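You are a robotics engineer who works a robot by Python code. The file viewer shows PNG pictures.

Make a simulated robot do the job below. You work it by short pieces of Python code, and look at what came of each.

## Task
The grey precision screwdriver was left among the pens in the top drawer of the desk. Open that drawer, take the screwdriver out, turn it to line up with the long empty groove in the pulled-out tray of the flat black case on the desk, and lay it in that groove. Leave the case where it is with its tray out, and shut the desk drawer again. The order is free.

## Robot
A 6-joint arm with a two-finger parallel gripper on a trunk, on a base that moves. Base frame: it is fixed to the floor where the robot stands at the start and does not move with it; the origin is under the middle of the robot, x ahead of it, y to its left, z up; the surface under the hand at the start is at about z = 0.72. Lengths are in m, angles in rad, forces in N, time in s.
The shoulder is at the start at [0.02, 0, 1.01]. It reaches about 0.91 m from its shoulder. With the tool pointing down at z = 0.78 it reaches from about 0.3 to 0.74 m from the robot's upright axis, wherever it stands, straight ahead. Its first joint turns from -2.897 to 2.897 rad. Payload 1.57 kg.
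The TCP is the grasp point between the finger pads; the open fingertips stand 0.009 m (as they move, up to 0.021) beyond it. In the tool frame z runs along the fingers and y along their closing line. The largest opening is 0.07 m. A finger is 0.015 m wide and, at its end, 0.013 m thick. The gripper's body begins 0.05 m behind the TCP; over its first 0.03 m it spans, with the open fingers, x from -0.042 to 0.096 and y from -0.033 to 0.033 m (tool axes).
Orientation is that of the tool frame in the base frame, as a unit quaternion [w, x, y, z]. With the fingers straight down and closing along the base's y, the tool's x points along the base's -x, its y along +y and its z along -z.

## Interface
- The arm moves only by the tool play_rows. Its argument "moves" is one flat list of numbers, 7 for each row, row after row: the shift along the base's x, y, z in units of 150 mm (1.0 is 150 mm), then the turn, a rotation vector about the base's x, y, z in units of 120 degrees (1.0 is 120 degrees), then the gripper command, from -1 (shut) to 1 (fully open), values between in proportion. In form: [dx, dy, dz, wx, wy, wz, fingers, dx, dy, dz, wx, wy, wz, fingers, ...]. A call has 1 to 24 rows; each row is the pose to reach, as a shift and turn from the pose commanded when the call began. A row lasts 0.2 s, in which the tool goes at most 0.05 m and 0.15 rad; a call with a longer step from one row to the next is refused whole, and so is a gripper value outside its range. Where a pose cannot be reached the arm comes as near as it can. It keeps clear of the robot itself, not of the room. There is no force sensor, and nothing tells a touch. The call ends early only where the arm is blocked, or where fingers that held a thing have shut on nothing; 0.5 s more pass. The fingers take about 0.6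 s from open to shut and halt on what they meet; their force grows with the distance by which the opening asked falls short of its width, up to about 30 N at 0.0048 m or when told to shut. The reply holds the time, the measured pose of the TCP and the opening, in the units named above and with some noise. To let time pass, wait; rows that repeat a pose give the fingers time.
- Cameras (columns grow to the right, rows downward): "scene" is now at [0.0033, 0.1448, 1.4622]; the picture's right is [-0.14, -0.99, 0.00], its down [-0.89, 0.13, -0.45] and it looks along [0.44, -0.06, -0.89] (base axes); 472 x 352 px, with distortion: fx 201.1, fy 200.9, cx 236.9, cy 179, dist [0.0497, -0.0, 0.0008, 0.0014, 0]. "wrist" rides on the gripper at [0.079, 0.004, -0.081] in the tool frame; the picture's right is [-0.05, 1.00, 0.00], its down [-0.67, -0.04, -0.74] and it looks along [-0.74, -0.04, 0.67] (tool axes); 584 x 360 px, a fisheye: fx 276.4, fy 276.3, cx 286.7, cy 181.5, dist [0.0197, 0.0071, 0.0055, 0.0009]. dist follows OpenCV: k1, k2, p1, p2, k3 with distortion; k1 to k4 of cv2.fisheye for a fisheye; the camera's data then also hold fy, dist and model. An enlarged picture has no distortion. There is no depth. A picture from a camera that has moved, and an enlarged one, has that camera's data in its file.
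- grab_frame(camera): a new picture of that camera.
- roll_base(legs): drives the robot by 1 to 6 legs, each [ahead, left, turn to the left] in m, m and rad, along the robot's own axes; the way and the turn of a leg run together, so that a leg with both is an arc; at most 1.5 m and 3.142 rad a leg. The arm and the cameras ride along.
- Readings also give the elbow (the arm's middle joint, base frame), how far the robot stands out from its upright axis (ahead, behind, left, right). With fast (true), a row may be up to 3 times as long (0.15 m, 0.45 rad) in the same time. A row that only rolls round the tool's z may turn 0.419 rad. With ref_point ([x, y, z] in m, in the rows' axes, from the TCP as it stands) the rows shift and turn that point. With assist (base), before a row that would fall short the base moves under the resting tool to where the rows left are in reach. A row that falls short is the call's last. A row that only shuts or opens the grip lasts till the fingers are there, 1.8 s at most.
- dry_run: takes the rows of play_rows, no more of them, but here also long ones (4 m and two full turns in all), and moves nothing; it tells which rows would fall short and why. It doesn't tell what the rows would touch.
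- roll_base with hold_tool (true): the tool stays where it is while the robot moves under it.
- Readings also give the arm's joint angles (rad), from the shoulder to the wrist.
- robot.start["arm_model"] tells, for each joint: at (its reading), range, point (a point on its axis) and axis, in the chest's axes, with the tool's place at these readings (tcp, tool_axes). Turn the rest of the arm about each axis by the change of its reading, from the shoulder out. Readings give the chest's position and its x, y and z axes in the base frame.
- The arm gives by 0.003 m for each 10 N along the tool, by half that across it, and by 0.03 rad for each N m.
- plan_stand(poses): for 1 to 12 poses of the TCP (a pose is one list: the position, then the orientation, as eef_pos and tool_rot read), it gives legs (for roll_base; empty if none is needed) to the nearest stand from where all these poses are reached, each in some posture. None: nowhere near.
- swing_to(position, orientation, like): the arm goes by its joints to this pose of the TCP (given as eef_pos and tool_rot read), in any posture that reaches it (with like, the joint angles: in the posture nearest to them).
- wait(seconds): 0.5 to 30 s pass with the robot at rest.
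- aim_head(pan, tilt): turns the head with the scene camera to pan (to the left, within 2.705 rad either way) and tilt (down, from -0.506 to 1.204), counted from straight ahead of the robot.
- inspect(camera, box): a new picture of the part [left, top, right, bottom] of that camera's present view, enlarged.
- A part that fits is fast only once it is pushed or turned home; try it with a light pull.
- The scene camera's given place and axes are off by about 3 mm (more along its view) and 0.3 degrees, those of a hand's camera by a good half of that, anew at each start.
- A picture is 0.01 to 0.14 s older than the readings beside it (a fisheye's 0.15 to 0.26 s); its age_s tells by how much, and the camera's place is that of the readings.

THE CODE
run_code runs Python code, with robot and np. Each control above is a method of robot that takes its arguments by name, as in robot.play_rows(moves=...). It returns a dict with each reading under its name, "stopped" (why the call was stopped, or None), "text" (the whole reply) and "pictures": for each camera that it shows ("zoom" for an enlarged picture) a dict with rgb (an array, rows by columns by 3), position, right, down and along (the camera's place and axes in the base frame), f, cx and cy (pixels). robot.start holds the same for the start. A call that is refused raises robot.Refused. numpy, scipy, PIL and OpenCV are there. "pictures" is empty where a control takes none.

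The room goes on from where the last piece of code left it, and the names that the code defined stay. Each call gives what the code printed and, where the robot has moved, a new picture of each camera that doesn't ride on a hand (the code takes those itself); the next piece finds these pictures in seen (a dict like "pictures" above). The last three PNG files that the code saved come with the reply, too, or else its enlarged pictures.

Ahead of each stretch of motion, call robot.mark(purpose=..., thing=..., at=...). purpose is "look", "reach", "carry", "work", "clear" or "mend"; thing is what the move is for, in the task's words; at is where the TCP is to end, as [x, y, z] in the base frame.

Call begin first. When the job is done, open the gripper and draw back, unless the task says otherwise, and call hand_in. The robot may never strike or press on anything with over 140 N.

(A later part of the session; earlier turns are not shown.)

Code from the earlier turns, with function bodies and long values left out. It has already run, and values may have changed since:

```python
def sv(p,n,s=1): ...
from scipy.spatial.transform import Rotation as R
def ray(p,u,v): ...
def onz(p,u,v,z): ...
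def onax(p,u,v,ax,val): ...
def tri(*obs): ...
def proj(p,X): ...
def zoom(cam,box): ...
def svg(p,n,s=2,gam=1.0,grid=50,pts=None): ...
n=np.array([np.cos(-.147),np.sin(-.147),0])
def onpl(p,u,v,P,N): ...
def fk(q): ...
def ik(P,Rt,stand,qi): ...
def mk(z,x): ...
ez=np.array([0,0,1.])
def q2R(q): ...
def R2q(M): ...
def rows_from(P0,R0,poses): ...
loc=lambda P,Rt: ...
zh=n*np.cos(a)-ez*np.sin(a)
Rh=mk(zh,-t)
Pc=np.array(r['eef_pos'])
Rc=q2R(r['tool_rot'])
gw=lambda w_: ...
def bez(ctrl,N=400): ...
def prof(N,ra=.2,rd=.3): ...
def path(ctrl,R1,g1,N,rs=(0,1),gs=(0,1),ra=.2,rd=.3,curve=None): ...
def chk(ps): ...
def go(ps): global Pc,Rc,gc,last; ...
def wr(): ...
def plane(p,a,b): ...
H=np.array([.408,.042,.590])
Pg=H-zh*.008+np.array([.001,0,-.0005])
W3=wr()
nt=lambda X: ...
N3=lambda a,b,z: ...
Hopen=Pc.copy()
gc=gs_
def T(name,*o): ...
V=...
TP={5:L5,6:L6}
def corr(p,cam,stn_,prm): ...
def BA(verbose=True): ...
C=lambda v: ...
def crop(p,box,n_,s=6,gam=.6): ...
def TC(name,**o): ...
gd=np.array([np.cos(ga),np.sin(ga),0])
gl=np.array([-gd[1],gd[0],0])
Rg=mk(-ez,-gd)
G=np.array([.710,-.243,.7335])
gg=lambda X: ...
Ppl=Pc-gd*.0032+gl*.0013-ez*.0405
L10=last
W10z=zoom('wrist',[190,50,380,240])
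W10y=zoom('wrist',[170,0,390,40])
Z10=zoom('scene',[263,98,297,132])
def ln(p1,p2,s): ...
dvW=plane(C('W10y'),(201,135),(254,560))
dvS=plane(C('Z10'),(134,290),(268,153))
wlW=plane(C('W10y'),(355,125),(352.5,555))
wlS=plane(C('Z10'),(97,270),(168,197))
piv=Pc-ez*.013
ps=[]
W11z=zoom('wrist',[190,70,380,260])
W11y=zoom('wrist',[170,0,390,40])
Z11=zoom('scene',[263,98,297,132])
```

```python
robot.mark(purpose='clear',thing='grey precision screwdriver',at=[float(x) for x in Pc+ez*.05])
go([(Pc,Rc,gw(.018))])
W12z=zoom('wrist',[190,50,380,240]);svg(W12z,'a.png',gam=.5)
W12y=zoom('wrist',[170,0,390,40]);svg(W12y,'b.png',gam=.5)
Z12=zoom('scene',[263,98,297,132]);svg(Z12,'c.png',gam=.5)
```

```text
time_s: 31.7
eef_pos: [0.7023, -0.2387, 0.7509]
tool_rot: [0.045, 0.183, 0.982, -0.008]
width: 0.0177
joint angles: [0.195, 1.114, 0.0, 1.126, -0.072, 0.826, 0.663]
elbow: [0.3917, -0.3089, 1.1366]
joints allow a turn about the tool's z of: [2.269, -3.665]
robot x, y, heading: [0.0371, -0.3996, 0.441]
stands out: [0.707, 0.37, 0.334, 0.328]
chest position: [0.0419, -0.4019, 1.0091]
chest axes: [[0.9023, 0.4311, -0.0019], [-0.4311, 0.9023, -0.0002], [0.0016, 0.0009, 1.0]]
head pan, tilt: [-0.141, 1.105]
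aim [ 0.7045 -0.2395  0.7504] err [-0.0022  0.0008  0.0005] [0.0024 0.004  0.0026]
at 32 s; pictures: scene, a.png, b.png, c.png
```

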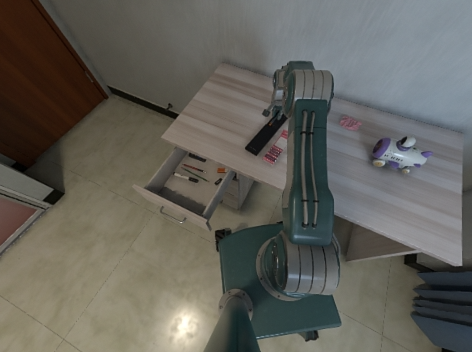

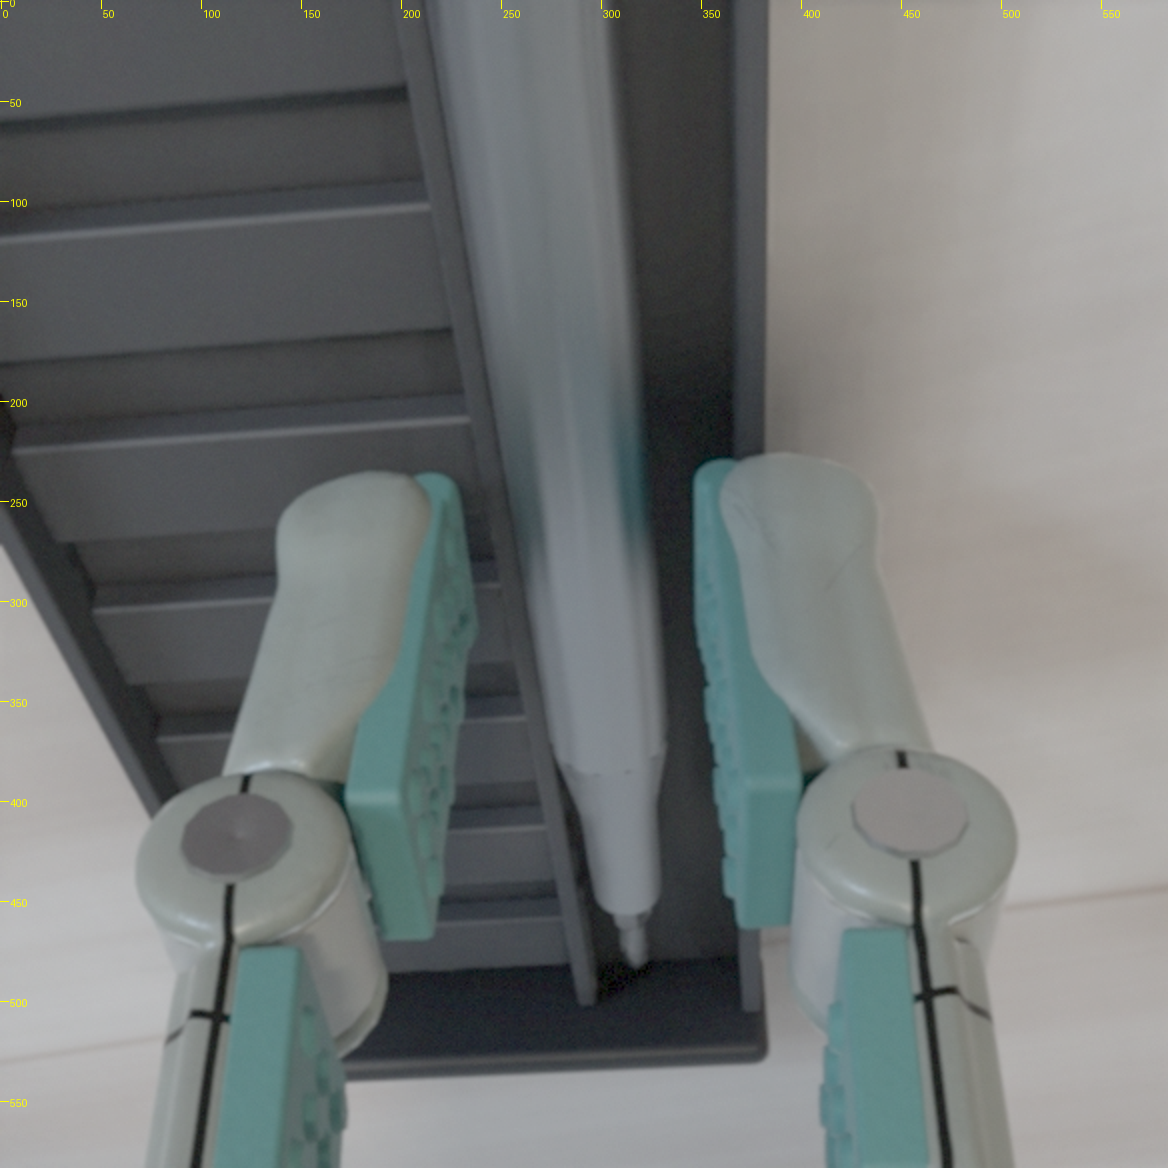

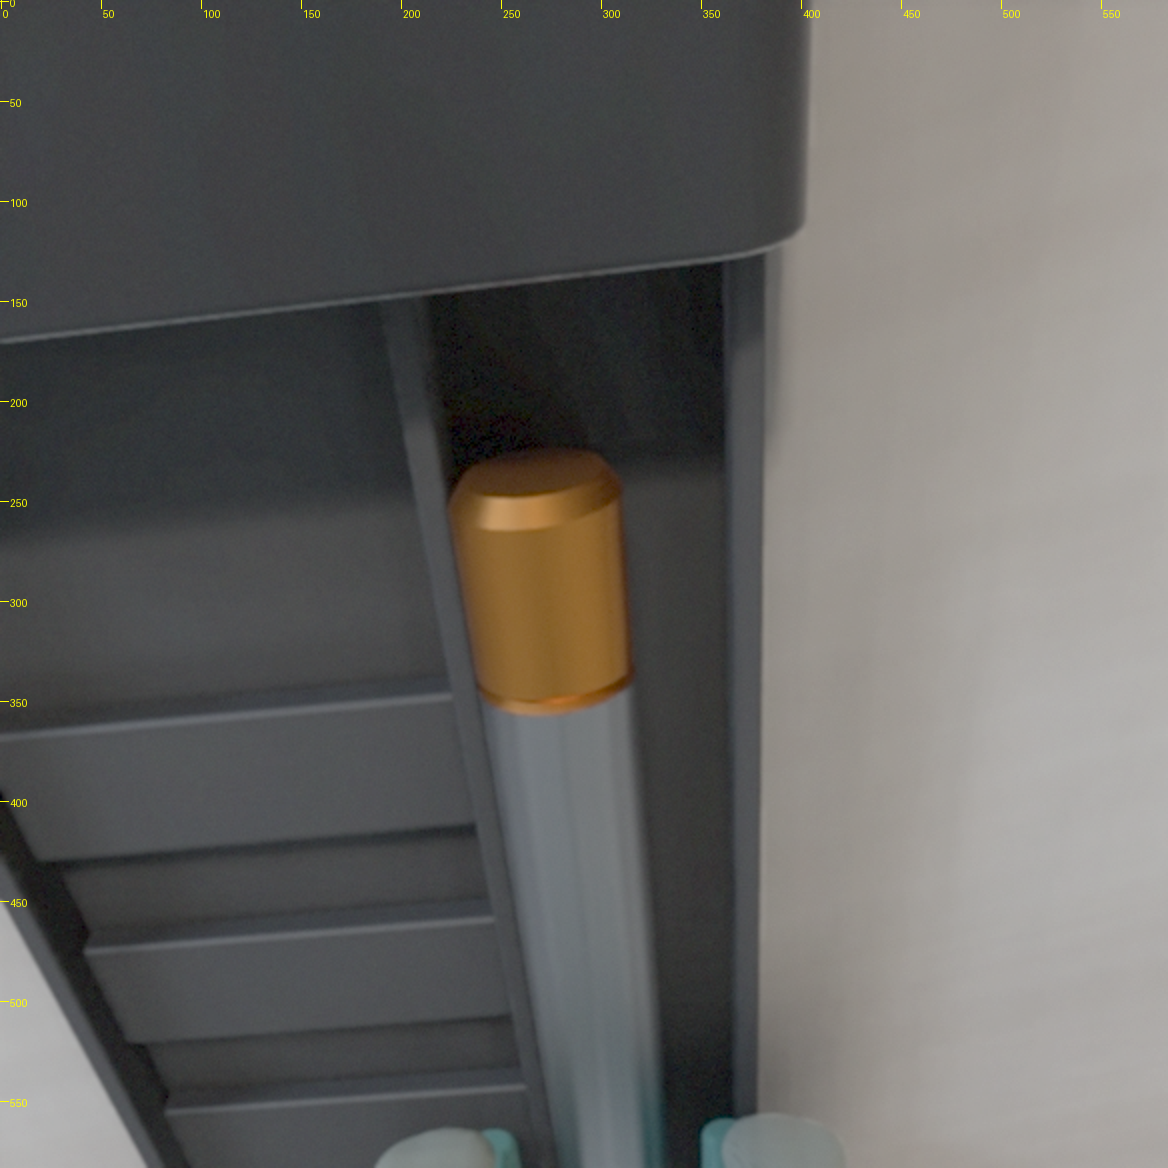

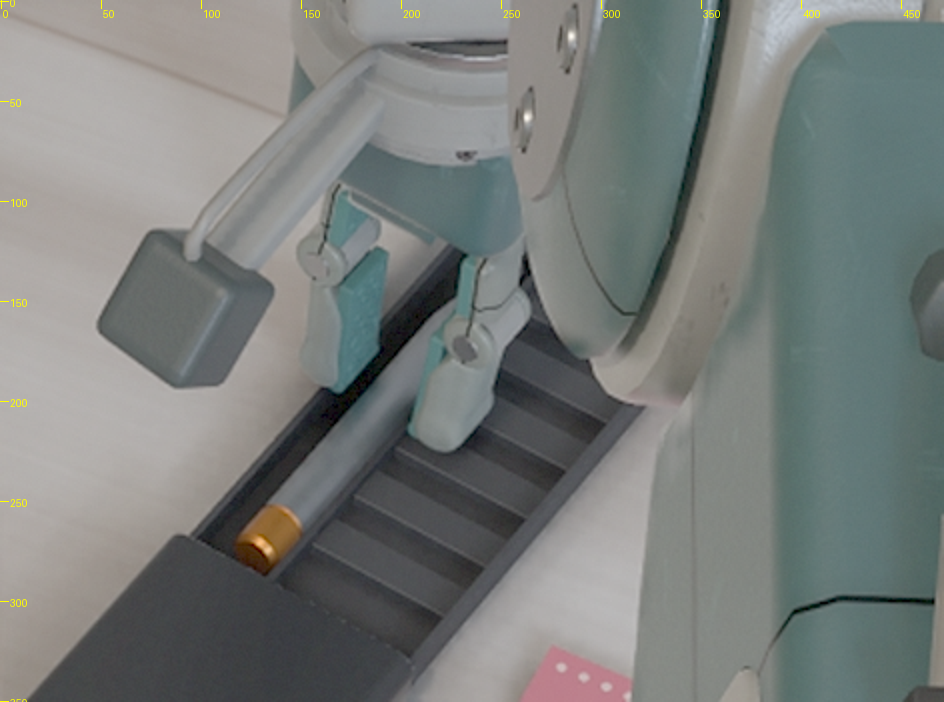

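```python
from scipy.interpolate import BSpline
def bsp(ctrl,N=500):
    Cc=np.array(ctrl);k=3;m=len(Cc);kn=np.r_[[0]*k,np.linspace(0,1,m-k+1),[1]*k]
    return BSpline(kn,Cc,k)(np.linspace(0,1,N))
Ppre=Hopen-zh*.04
cv=bsp([Pc,Pc+ez*.05,Pc+ez*.085-n*.04,N3(.40,.02,.83),N3(.10,.095,.80),N3(.04,.101,.68),Ppre])
ps=path(None,Rh,gw(.03),24,rs=(.12,.92),gs=(.15,.5),ra=.15,rd=.2,curve=cv)
print(chk(ps))
for p,rm,g in ps: print(nt(p).round(3),nt(p+rm[:,2]*.02).round(3),nt(p+rm@np.array([.11,0,-.08])).round(3))
dr=robot.dry_run(moves=rows_from(Pc,Rc,ps))['text'];print(dr)
def clr(X):
    a,_,z=nt(X);return np.hypot(max(.14-a,0),max(z-(.69 if a<.39 else .74),0))
mc=min(clr(p+rm@np.array([0,sy*.028,.02])) for p,rm,g in ps[3:] for sy in(1,-1));print('min clearance',mc)
if dr.startswith('every') and mc>.025 and chk(ps)[0]<.05:
    robot.mark(purpose='reach',thing='top drawer handle',at=[float(x) for x in Hopen])
    go(ps);W13=wr();svg(W13,'a.png',gam=.7,pts=[H-n*.285])
    Z13=zoom('scene',[263,102,301,142]);svg(Z13,'b.png',gam=.5)
    Z13d=zoom('scene',[135,135,255,245]);svg(Z13d,'c.png',gam=.7)
```

```text
(np.float64(0.0447), 0.1243)
[ 0.732 -0.134  0.757] [ 0.734 -0.134  0.737] [ 0.618 -0.108  0.826]
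[ 0.73  -0.134  0.775] [ 0.732 -0.134  0.755] [ 0.615 -0.107  0.844]
[ 0.716 -0.131  0.802] [ 0.718 -0.131  0.783] [ 0.602 -0.105  0.872]
[ 0.68  -0.119  0.821] [ 0.682 -0.12   0.801] [ 0.566 -0.093  0.89 ]
[ 0.64  -0.102  0.827] [ 0.642 -0.103  0.808] [ 0.521 -0.082  0.891]
[ 0.599 -0.083  0.83 ] [ 0.603 -0.085  0.811] [ 0.476 -0.071  0.888]
[ 0.559 -0.064  0.831] [ 0.563 -0.067  0.812] [ 0.433 -0.06   0.883]
[ 0.518 -0.045  0.831] [ 0.524 -0.048  0.812] [ 0.39  -0.05   0.877]
[ 0.478 -0.026  0.83 ] [ 0.485 -0.03   0.811] [ 0.349 -0.041  0.871]
[ 0.436 -0.008  0.828] [ 0.445 -0.013  0.81 ] [ 0.308 -0.034  0.865]
[0.395 0.008 0.826] [0.405 0.003 0.809] [ 0.268 -0.027  0.859]
[0.353 0.024 0.823] [0.364 0.019 0.807] [ 0.229 -0.022  0.854]
[0.311 0.038 0.819] [0.323 0.033 0.804] [ 0.19  -0.018  0.848]
[0.268 0.05  0.814] [0.281 0.046 0.799] [ 0.152 -0.015  0.841]
[0.226 0.062 0.806] [0.24  0.058 0.792] [ 0.116 -0.013  0.833]
[0.184 0.073 0.795] [0.199 0.069 0.782] [ 0.08  -0.011  0.823]
[0.143 0.082 0.779] [0.159 0.079 0.767] [ 0.047 -0.009  0.808]
[0.106 0.09  0.756] [0.122 0.088 0.745] [ 0.017 -0.009  0.787]
[0.076 0.096 0.723] [0.093 0.095 0.713] [-0.004 -0.009  0.757]
[0.061 0.099 0.685] [0.078 0.099 0.675] [-0.011 -0.01   0.722]
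[0.059 0.101 0.652] [0.077 0.101 0.643] [-0.011 -0.009  0.69 ]
[0.064 0.101 0.629] [0.082 0.101 0.62 ] [-0.006 -0.009  0.667]
[0.069 0.101 0.616] [0.087 0.101 0.607] [-0.001 -0.009  0.654]
[0.071 0.101 0.612] [0.089 0.101 0.603] [ 0.    -0.009  0.65 ]
every row is in reach
min clearance 0.038140205835666435
time_s: 37.5
eef_pos: [0.0844, 0.0905, 0.6124]
tool_rot: [0.335, -0.559, 0.65, -0.391]
width: 0.0287
joint angles: [-1.395, 1.421, 0.0, 1.358, -1.012, 1.253, 1.223]
elbow: [-0.0397, -0.0399, 1.0302]
joints allow a turn about the tool's z of: [1.745, -4.189]
robot x, y, heading: [0.0372, -0.3996, 0.441]
stands out: [0.361, 0.373, 0.587, 0.328]
chest position: [0.0385, -0.3991, 1.0091]
chest axes: [[0.9023, 0.4311, -0.0005], [-0.4311, 0.9023, -0.0031], [-0.0009, 0.003, 1.0]]
head pan, tilt: [-0.141, 1.105]
aim [0.0851 0.09   0.612 ] err [-0.0007  0.0005  0.0004] [-0.0016  0.0007 -0.0042]
at 38 s; pictures: scene, a.png, b.png, c.png
```

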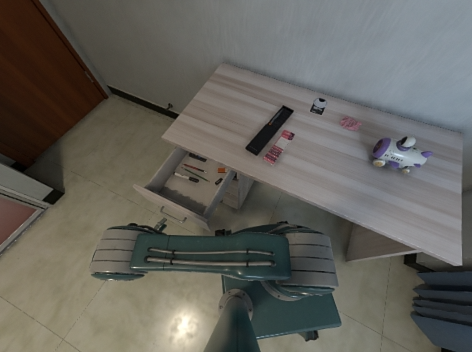

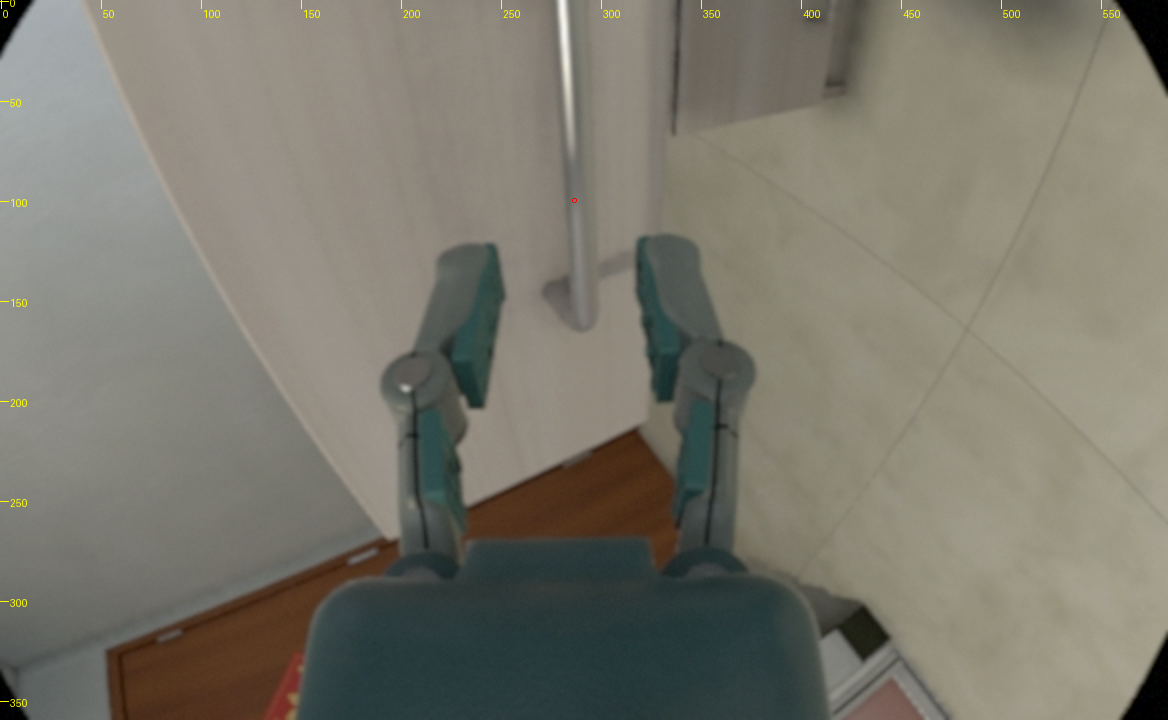

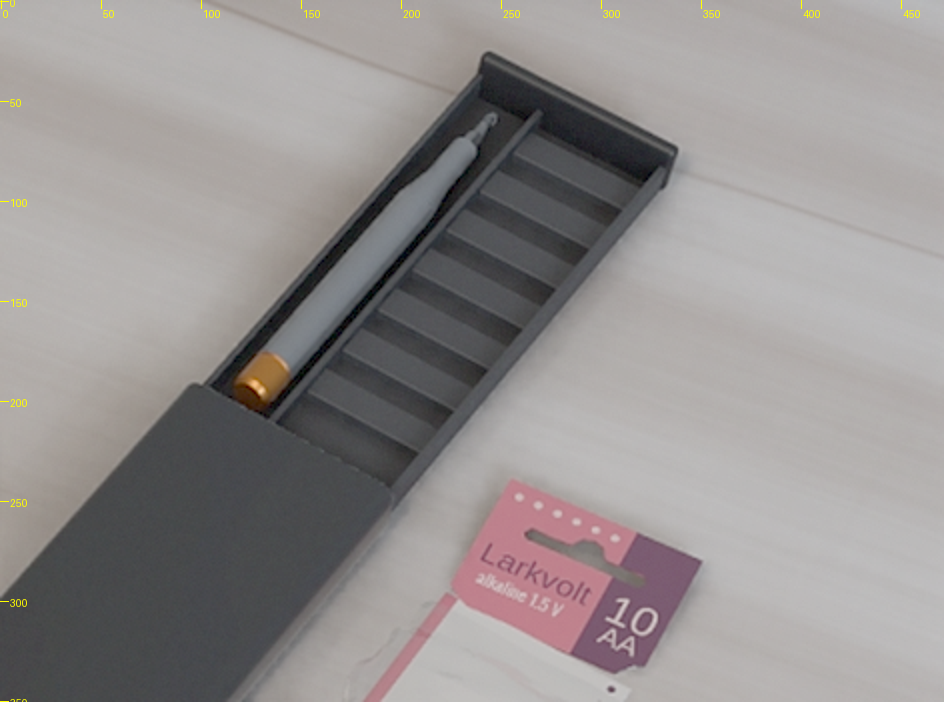

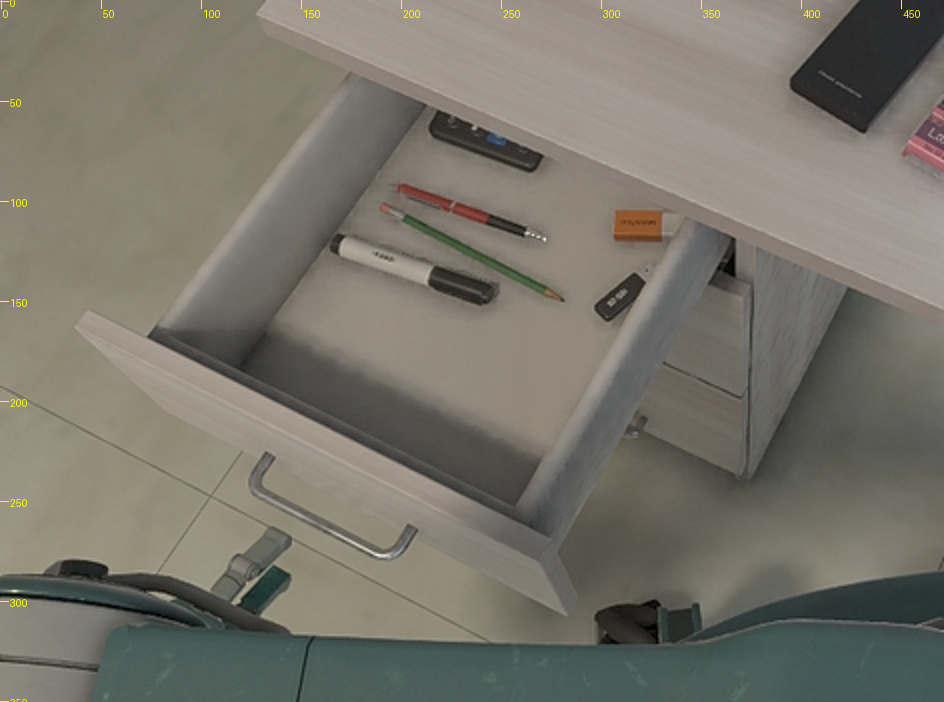

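```python
Ph2=Hopen-ez*.0008
go(path([Ph2],Rh,gw(.026),4,ra=.3,rd=.5)+[(Ph2,Rh,-1)])
W14=wr();svg(W14,'a.png',gam=.7)
if .005<last['width']<.012:
    Pe=Pg+n*.002-ez*.0005
    robot.mark(purpose='work',thing='top drawer',at=[float(x) for x in Pe])
    go(path([Pe],Rh,-1,16,ra=.3,rd=.5))
    W15=wr();svg(W15,'b.png',gam=.7);svg(W3,'c.png',gam=.7)
```

```text
time_s: 39.6
eef_pos: [0.1193, 0.085, 0.5925]
tool_rot: [0.336, -0.562, 0.648, -0.389]
width: 0.0089
joint angles: [-1.333, 1.456, 0.0, 1.37, -1.087, 1.208, 1.253]
elbow: [-0.0162, -0.0365, 1.013]
joints allow a turn about the tool's z of: [1.745, -4.189]
robot x, y, heading: [0.0371, -0.3996, 0.441]
stands out: [0.361, 0.373, 0.566, 0.328]
chest position: [0.0385, -0.3988, 1.0091]
chest axes: [[0.9023, 0.4312, -0.0007], [-0.4312, 0.9023, -0.0034], [-0.0008, 0.0034, 1.0]]
head pan, tilt: [-0.141, 1.105]
aim [0.1201 0.0848 0.5925] err [-0.0008  0.0002  0.    ] [-0.0014  0.0026  0.004 ]
time_s: 43.1
eef_pos: [0.3984, 0.0426, 0.593]
tool_rot: [0.334, -0.564, 0.649, -0.387]
width: 0.0089
joint angles: [-0.761, 1.431, 0.0, 1.456, -1.646, 1.035, 1.279]
elbow: [0.1866, -0.0533, 1.0243]
joints allow a turn about the tool's z of: [1.745, -4.189]
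robot x, y, heading: [0.037, -0.3996, 0.443]
stands out: [0.542, 0.372, 0.406, 0.328]
chest position: [0.039, -0.4001, 1.009]
chest axes: [[0.9022, 0.4313, -0.0014], [-0.4313, 0.9022, -0.0025], [0.0002, 0.0029, 1.0]]
head pan, tilt: [-0.141, 1.105]
aim [0.404  0.0427 0.5928] err [-0.0056 -0.0001  0.0002] [-0.0016  0.0097  0.0053]
at 43 s; pictures: scene, a.png, b.png, c.png
```

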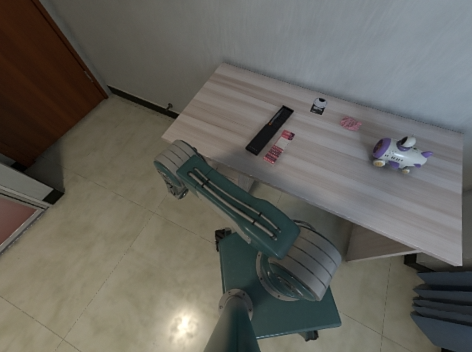

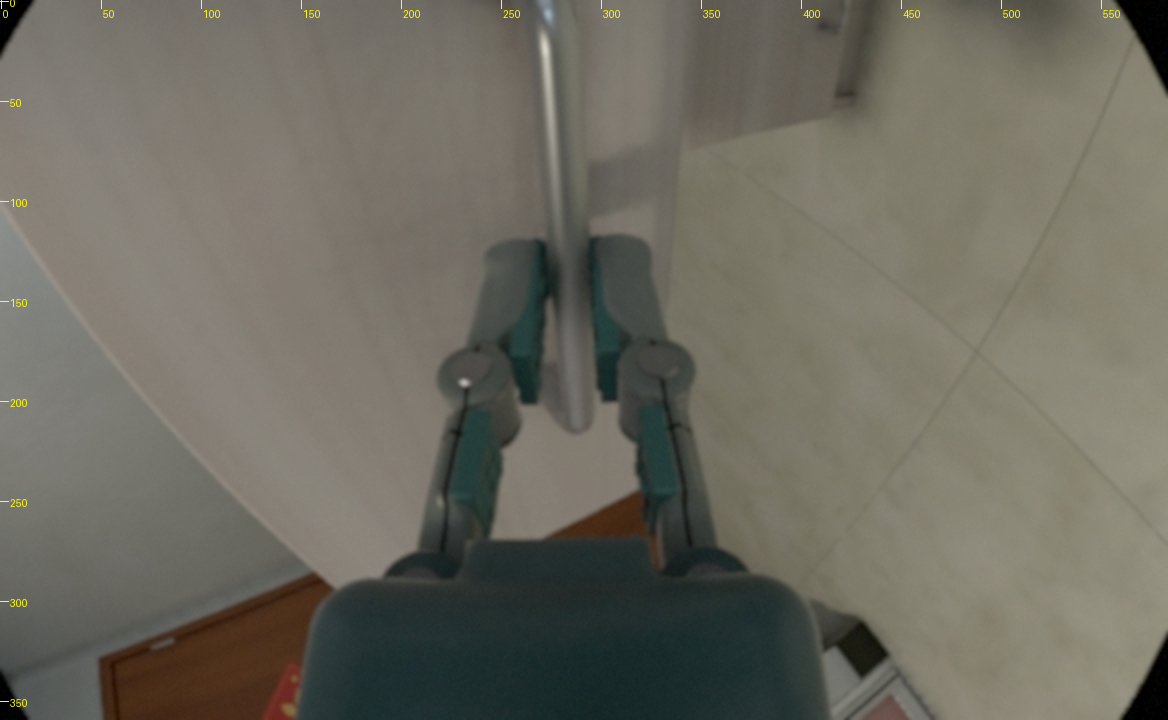

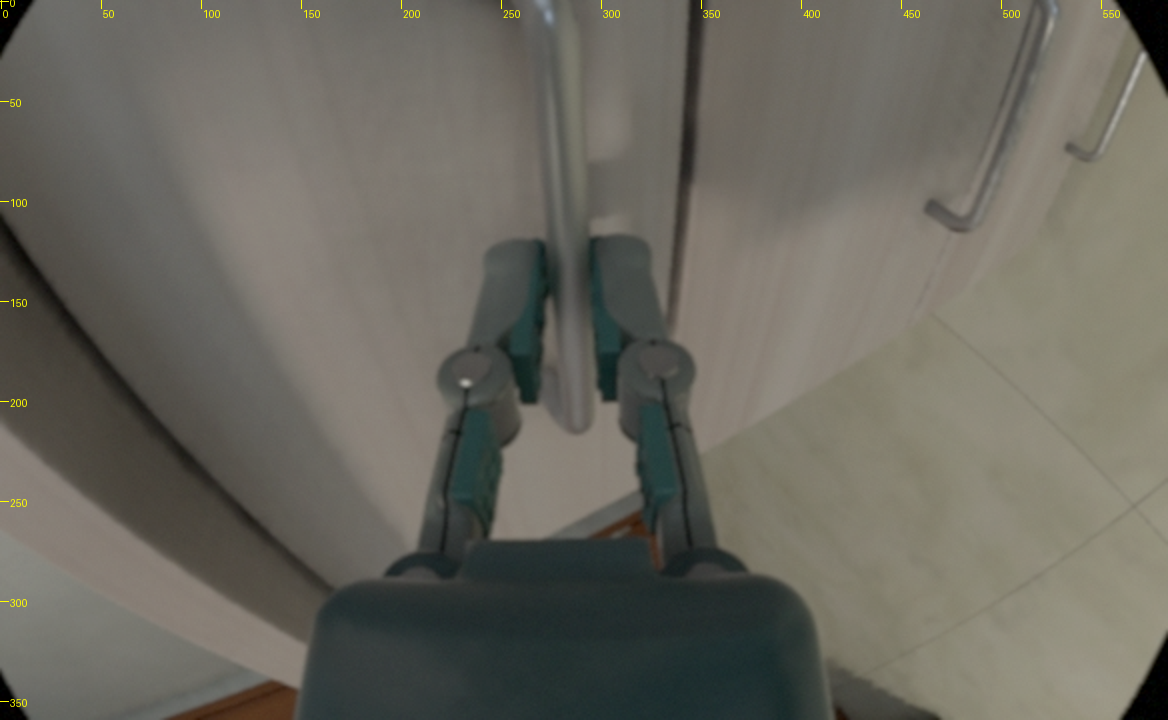

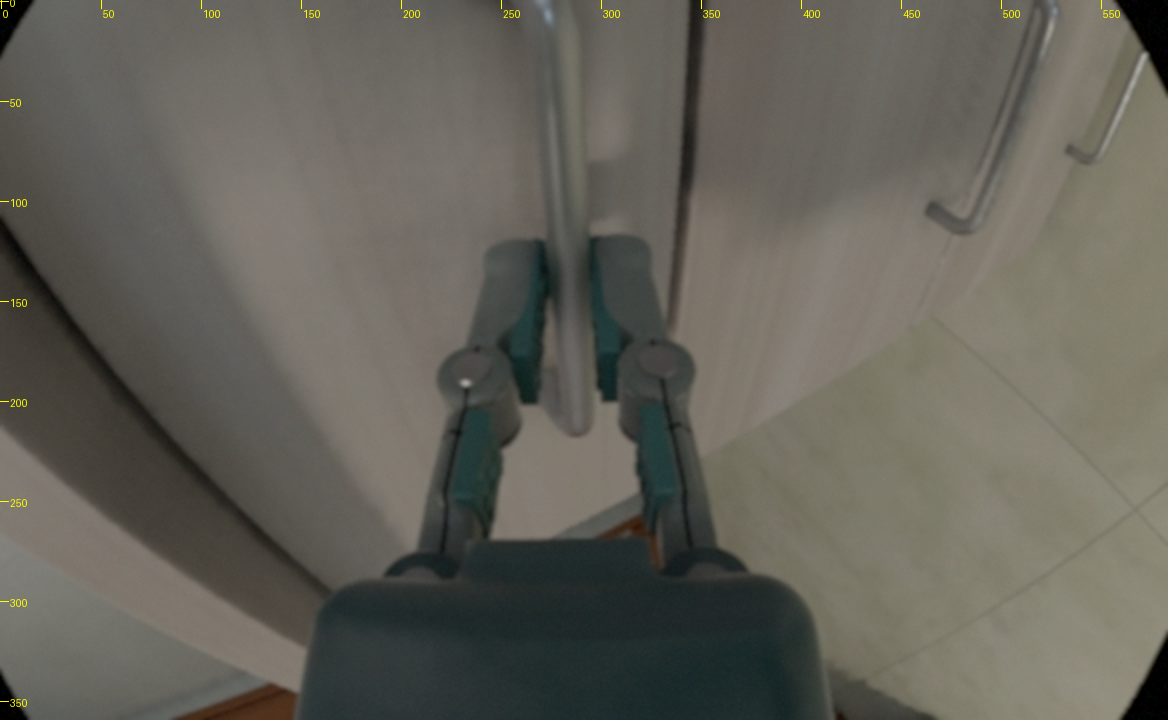

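```python
Pend=N3(.20,.10,.73)
robot.mark(purpose='clear',thing='top drawer handle',at=[float(x) for x in Pend])
P0_,g0_=Pc,gc;Pc=Pc-n*.002;gc=gw(.024)
ps=[(Pc,Rc,gc)]+path([Pc-zh*.12,Pend],Rh,1,9,gs=(.2,.9),ra=.35,rd=.4)
Pc,gc=P0_,g0_;print(chk(ps))
go(ps)
Z16=zoom('scene',[180,145,240,205]);svg(Z16,'a.png',gam=.7)
Z17=zoom('scene',[263,102,301,142]);svg(Z17,'b.png',gam=.5)
```

```text
(np.float64(0.042), 0.0)
time_s: 45.5
eef_pos: [0.2098, 0.0701, 0.7309]
tool_rot: [0.335, -0.56, 0.65, -0.39]
width: 0.0697
joint angles: [-1.152, 1.068, 0.0, 1.747, -1.241, 1.161, 1.223]
elbow: [0.0502, -0.0573, 1.1501]
joints allow a turn about the tool's z of: [1.745, -4.189]
robot x, y, heading: [0.0371, -0.3997, 0.441]
stands out: [0.387, 0.372, 0.513, 0.328]
chest position: [0.0395, -0.3995, 1.0094]
chest axes: [[0.9023, 0.4312, -0.0008], [-0.4312, 0.9023, -0.0028], [-0.0005, 0.0029, 1.0]]
head pan, tilt: [-0.141, 1.105]
aim [0.2125 0.0696 0.73  ] err [-0.0027  0.0005  0.0009] [-0.0009  0.0025 -0.0023]
at 46 s; pictures: scene, a.png, b.png
```

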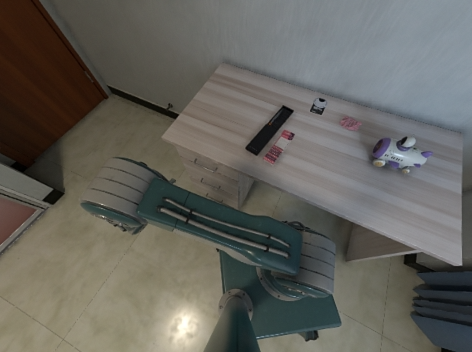

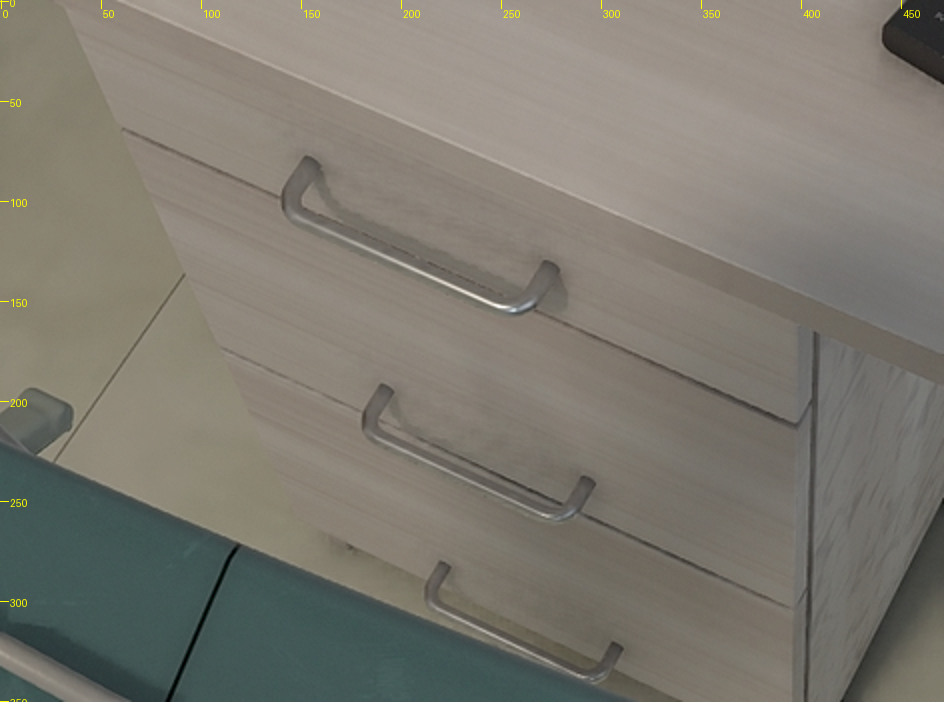

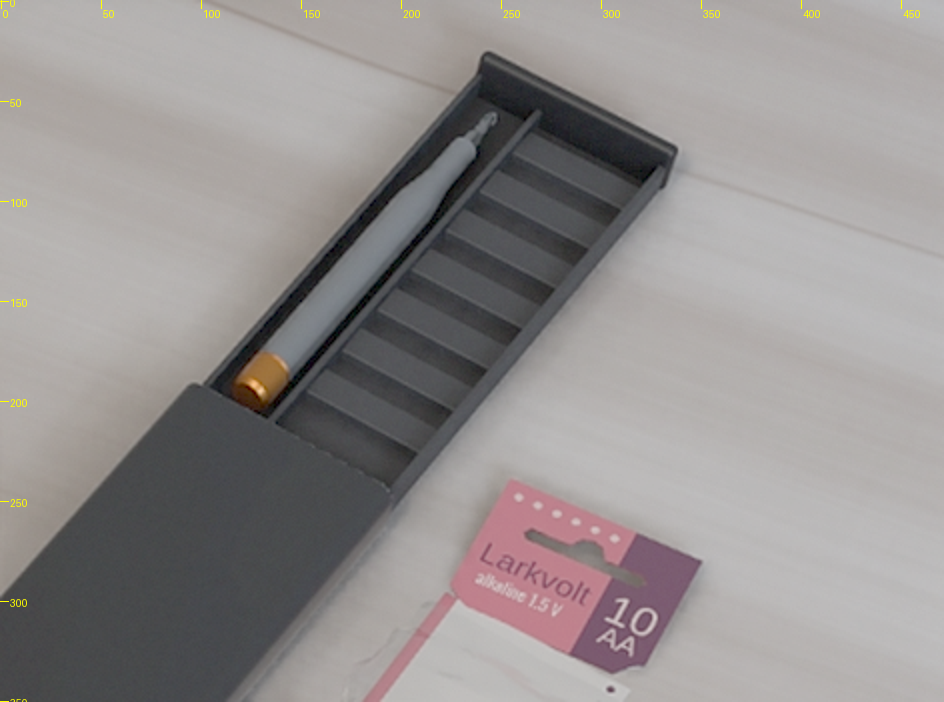

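Request:
hand_in()

```text
Handed in.
```

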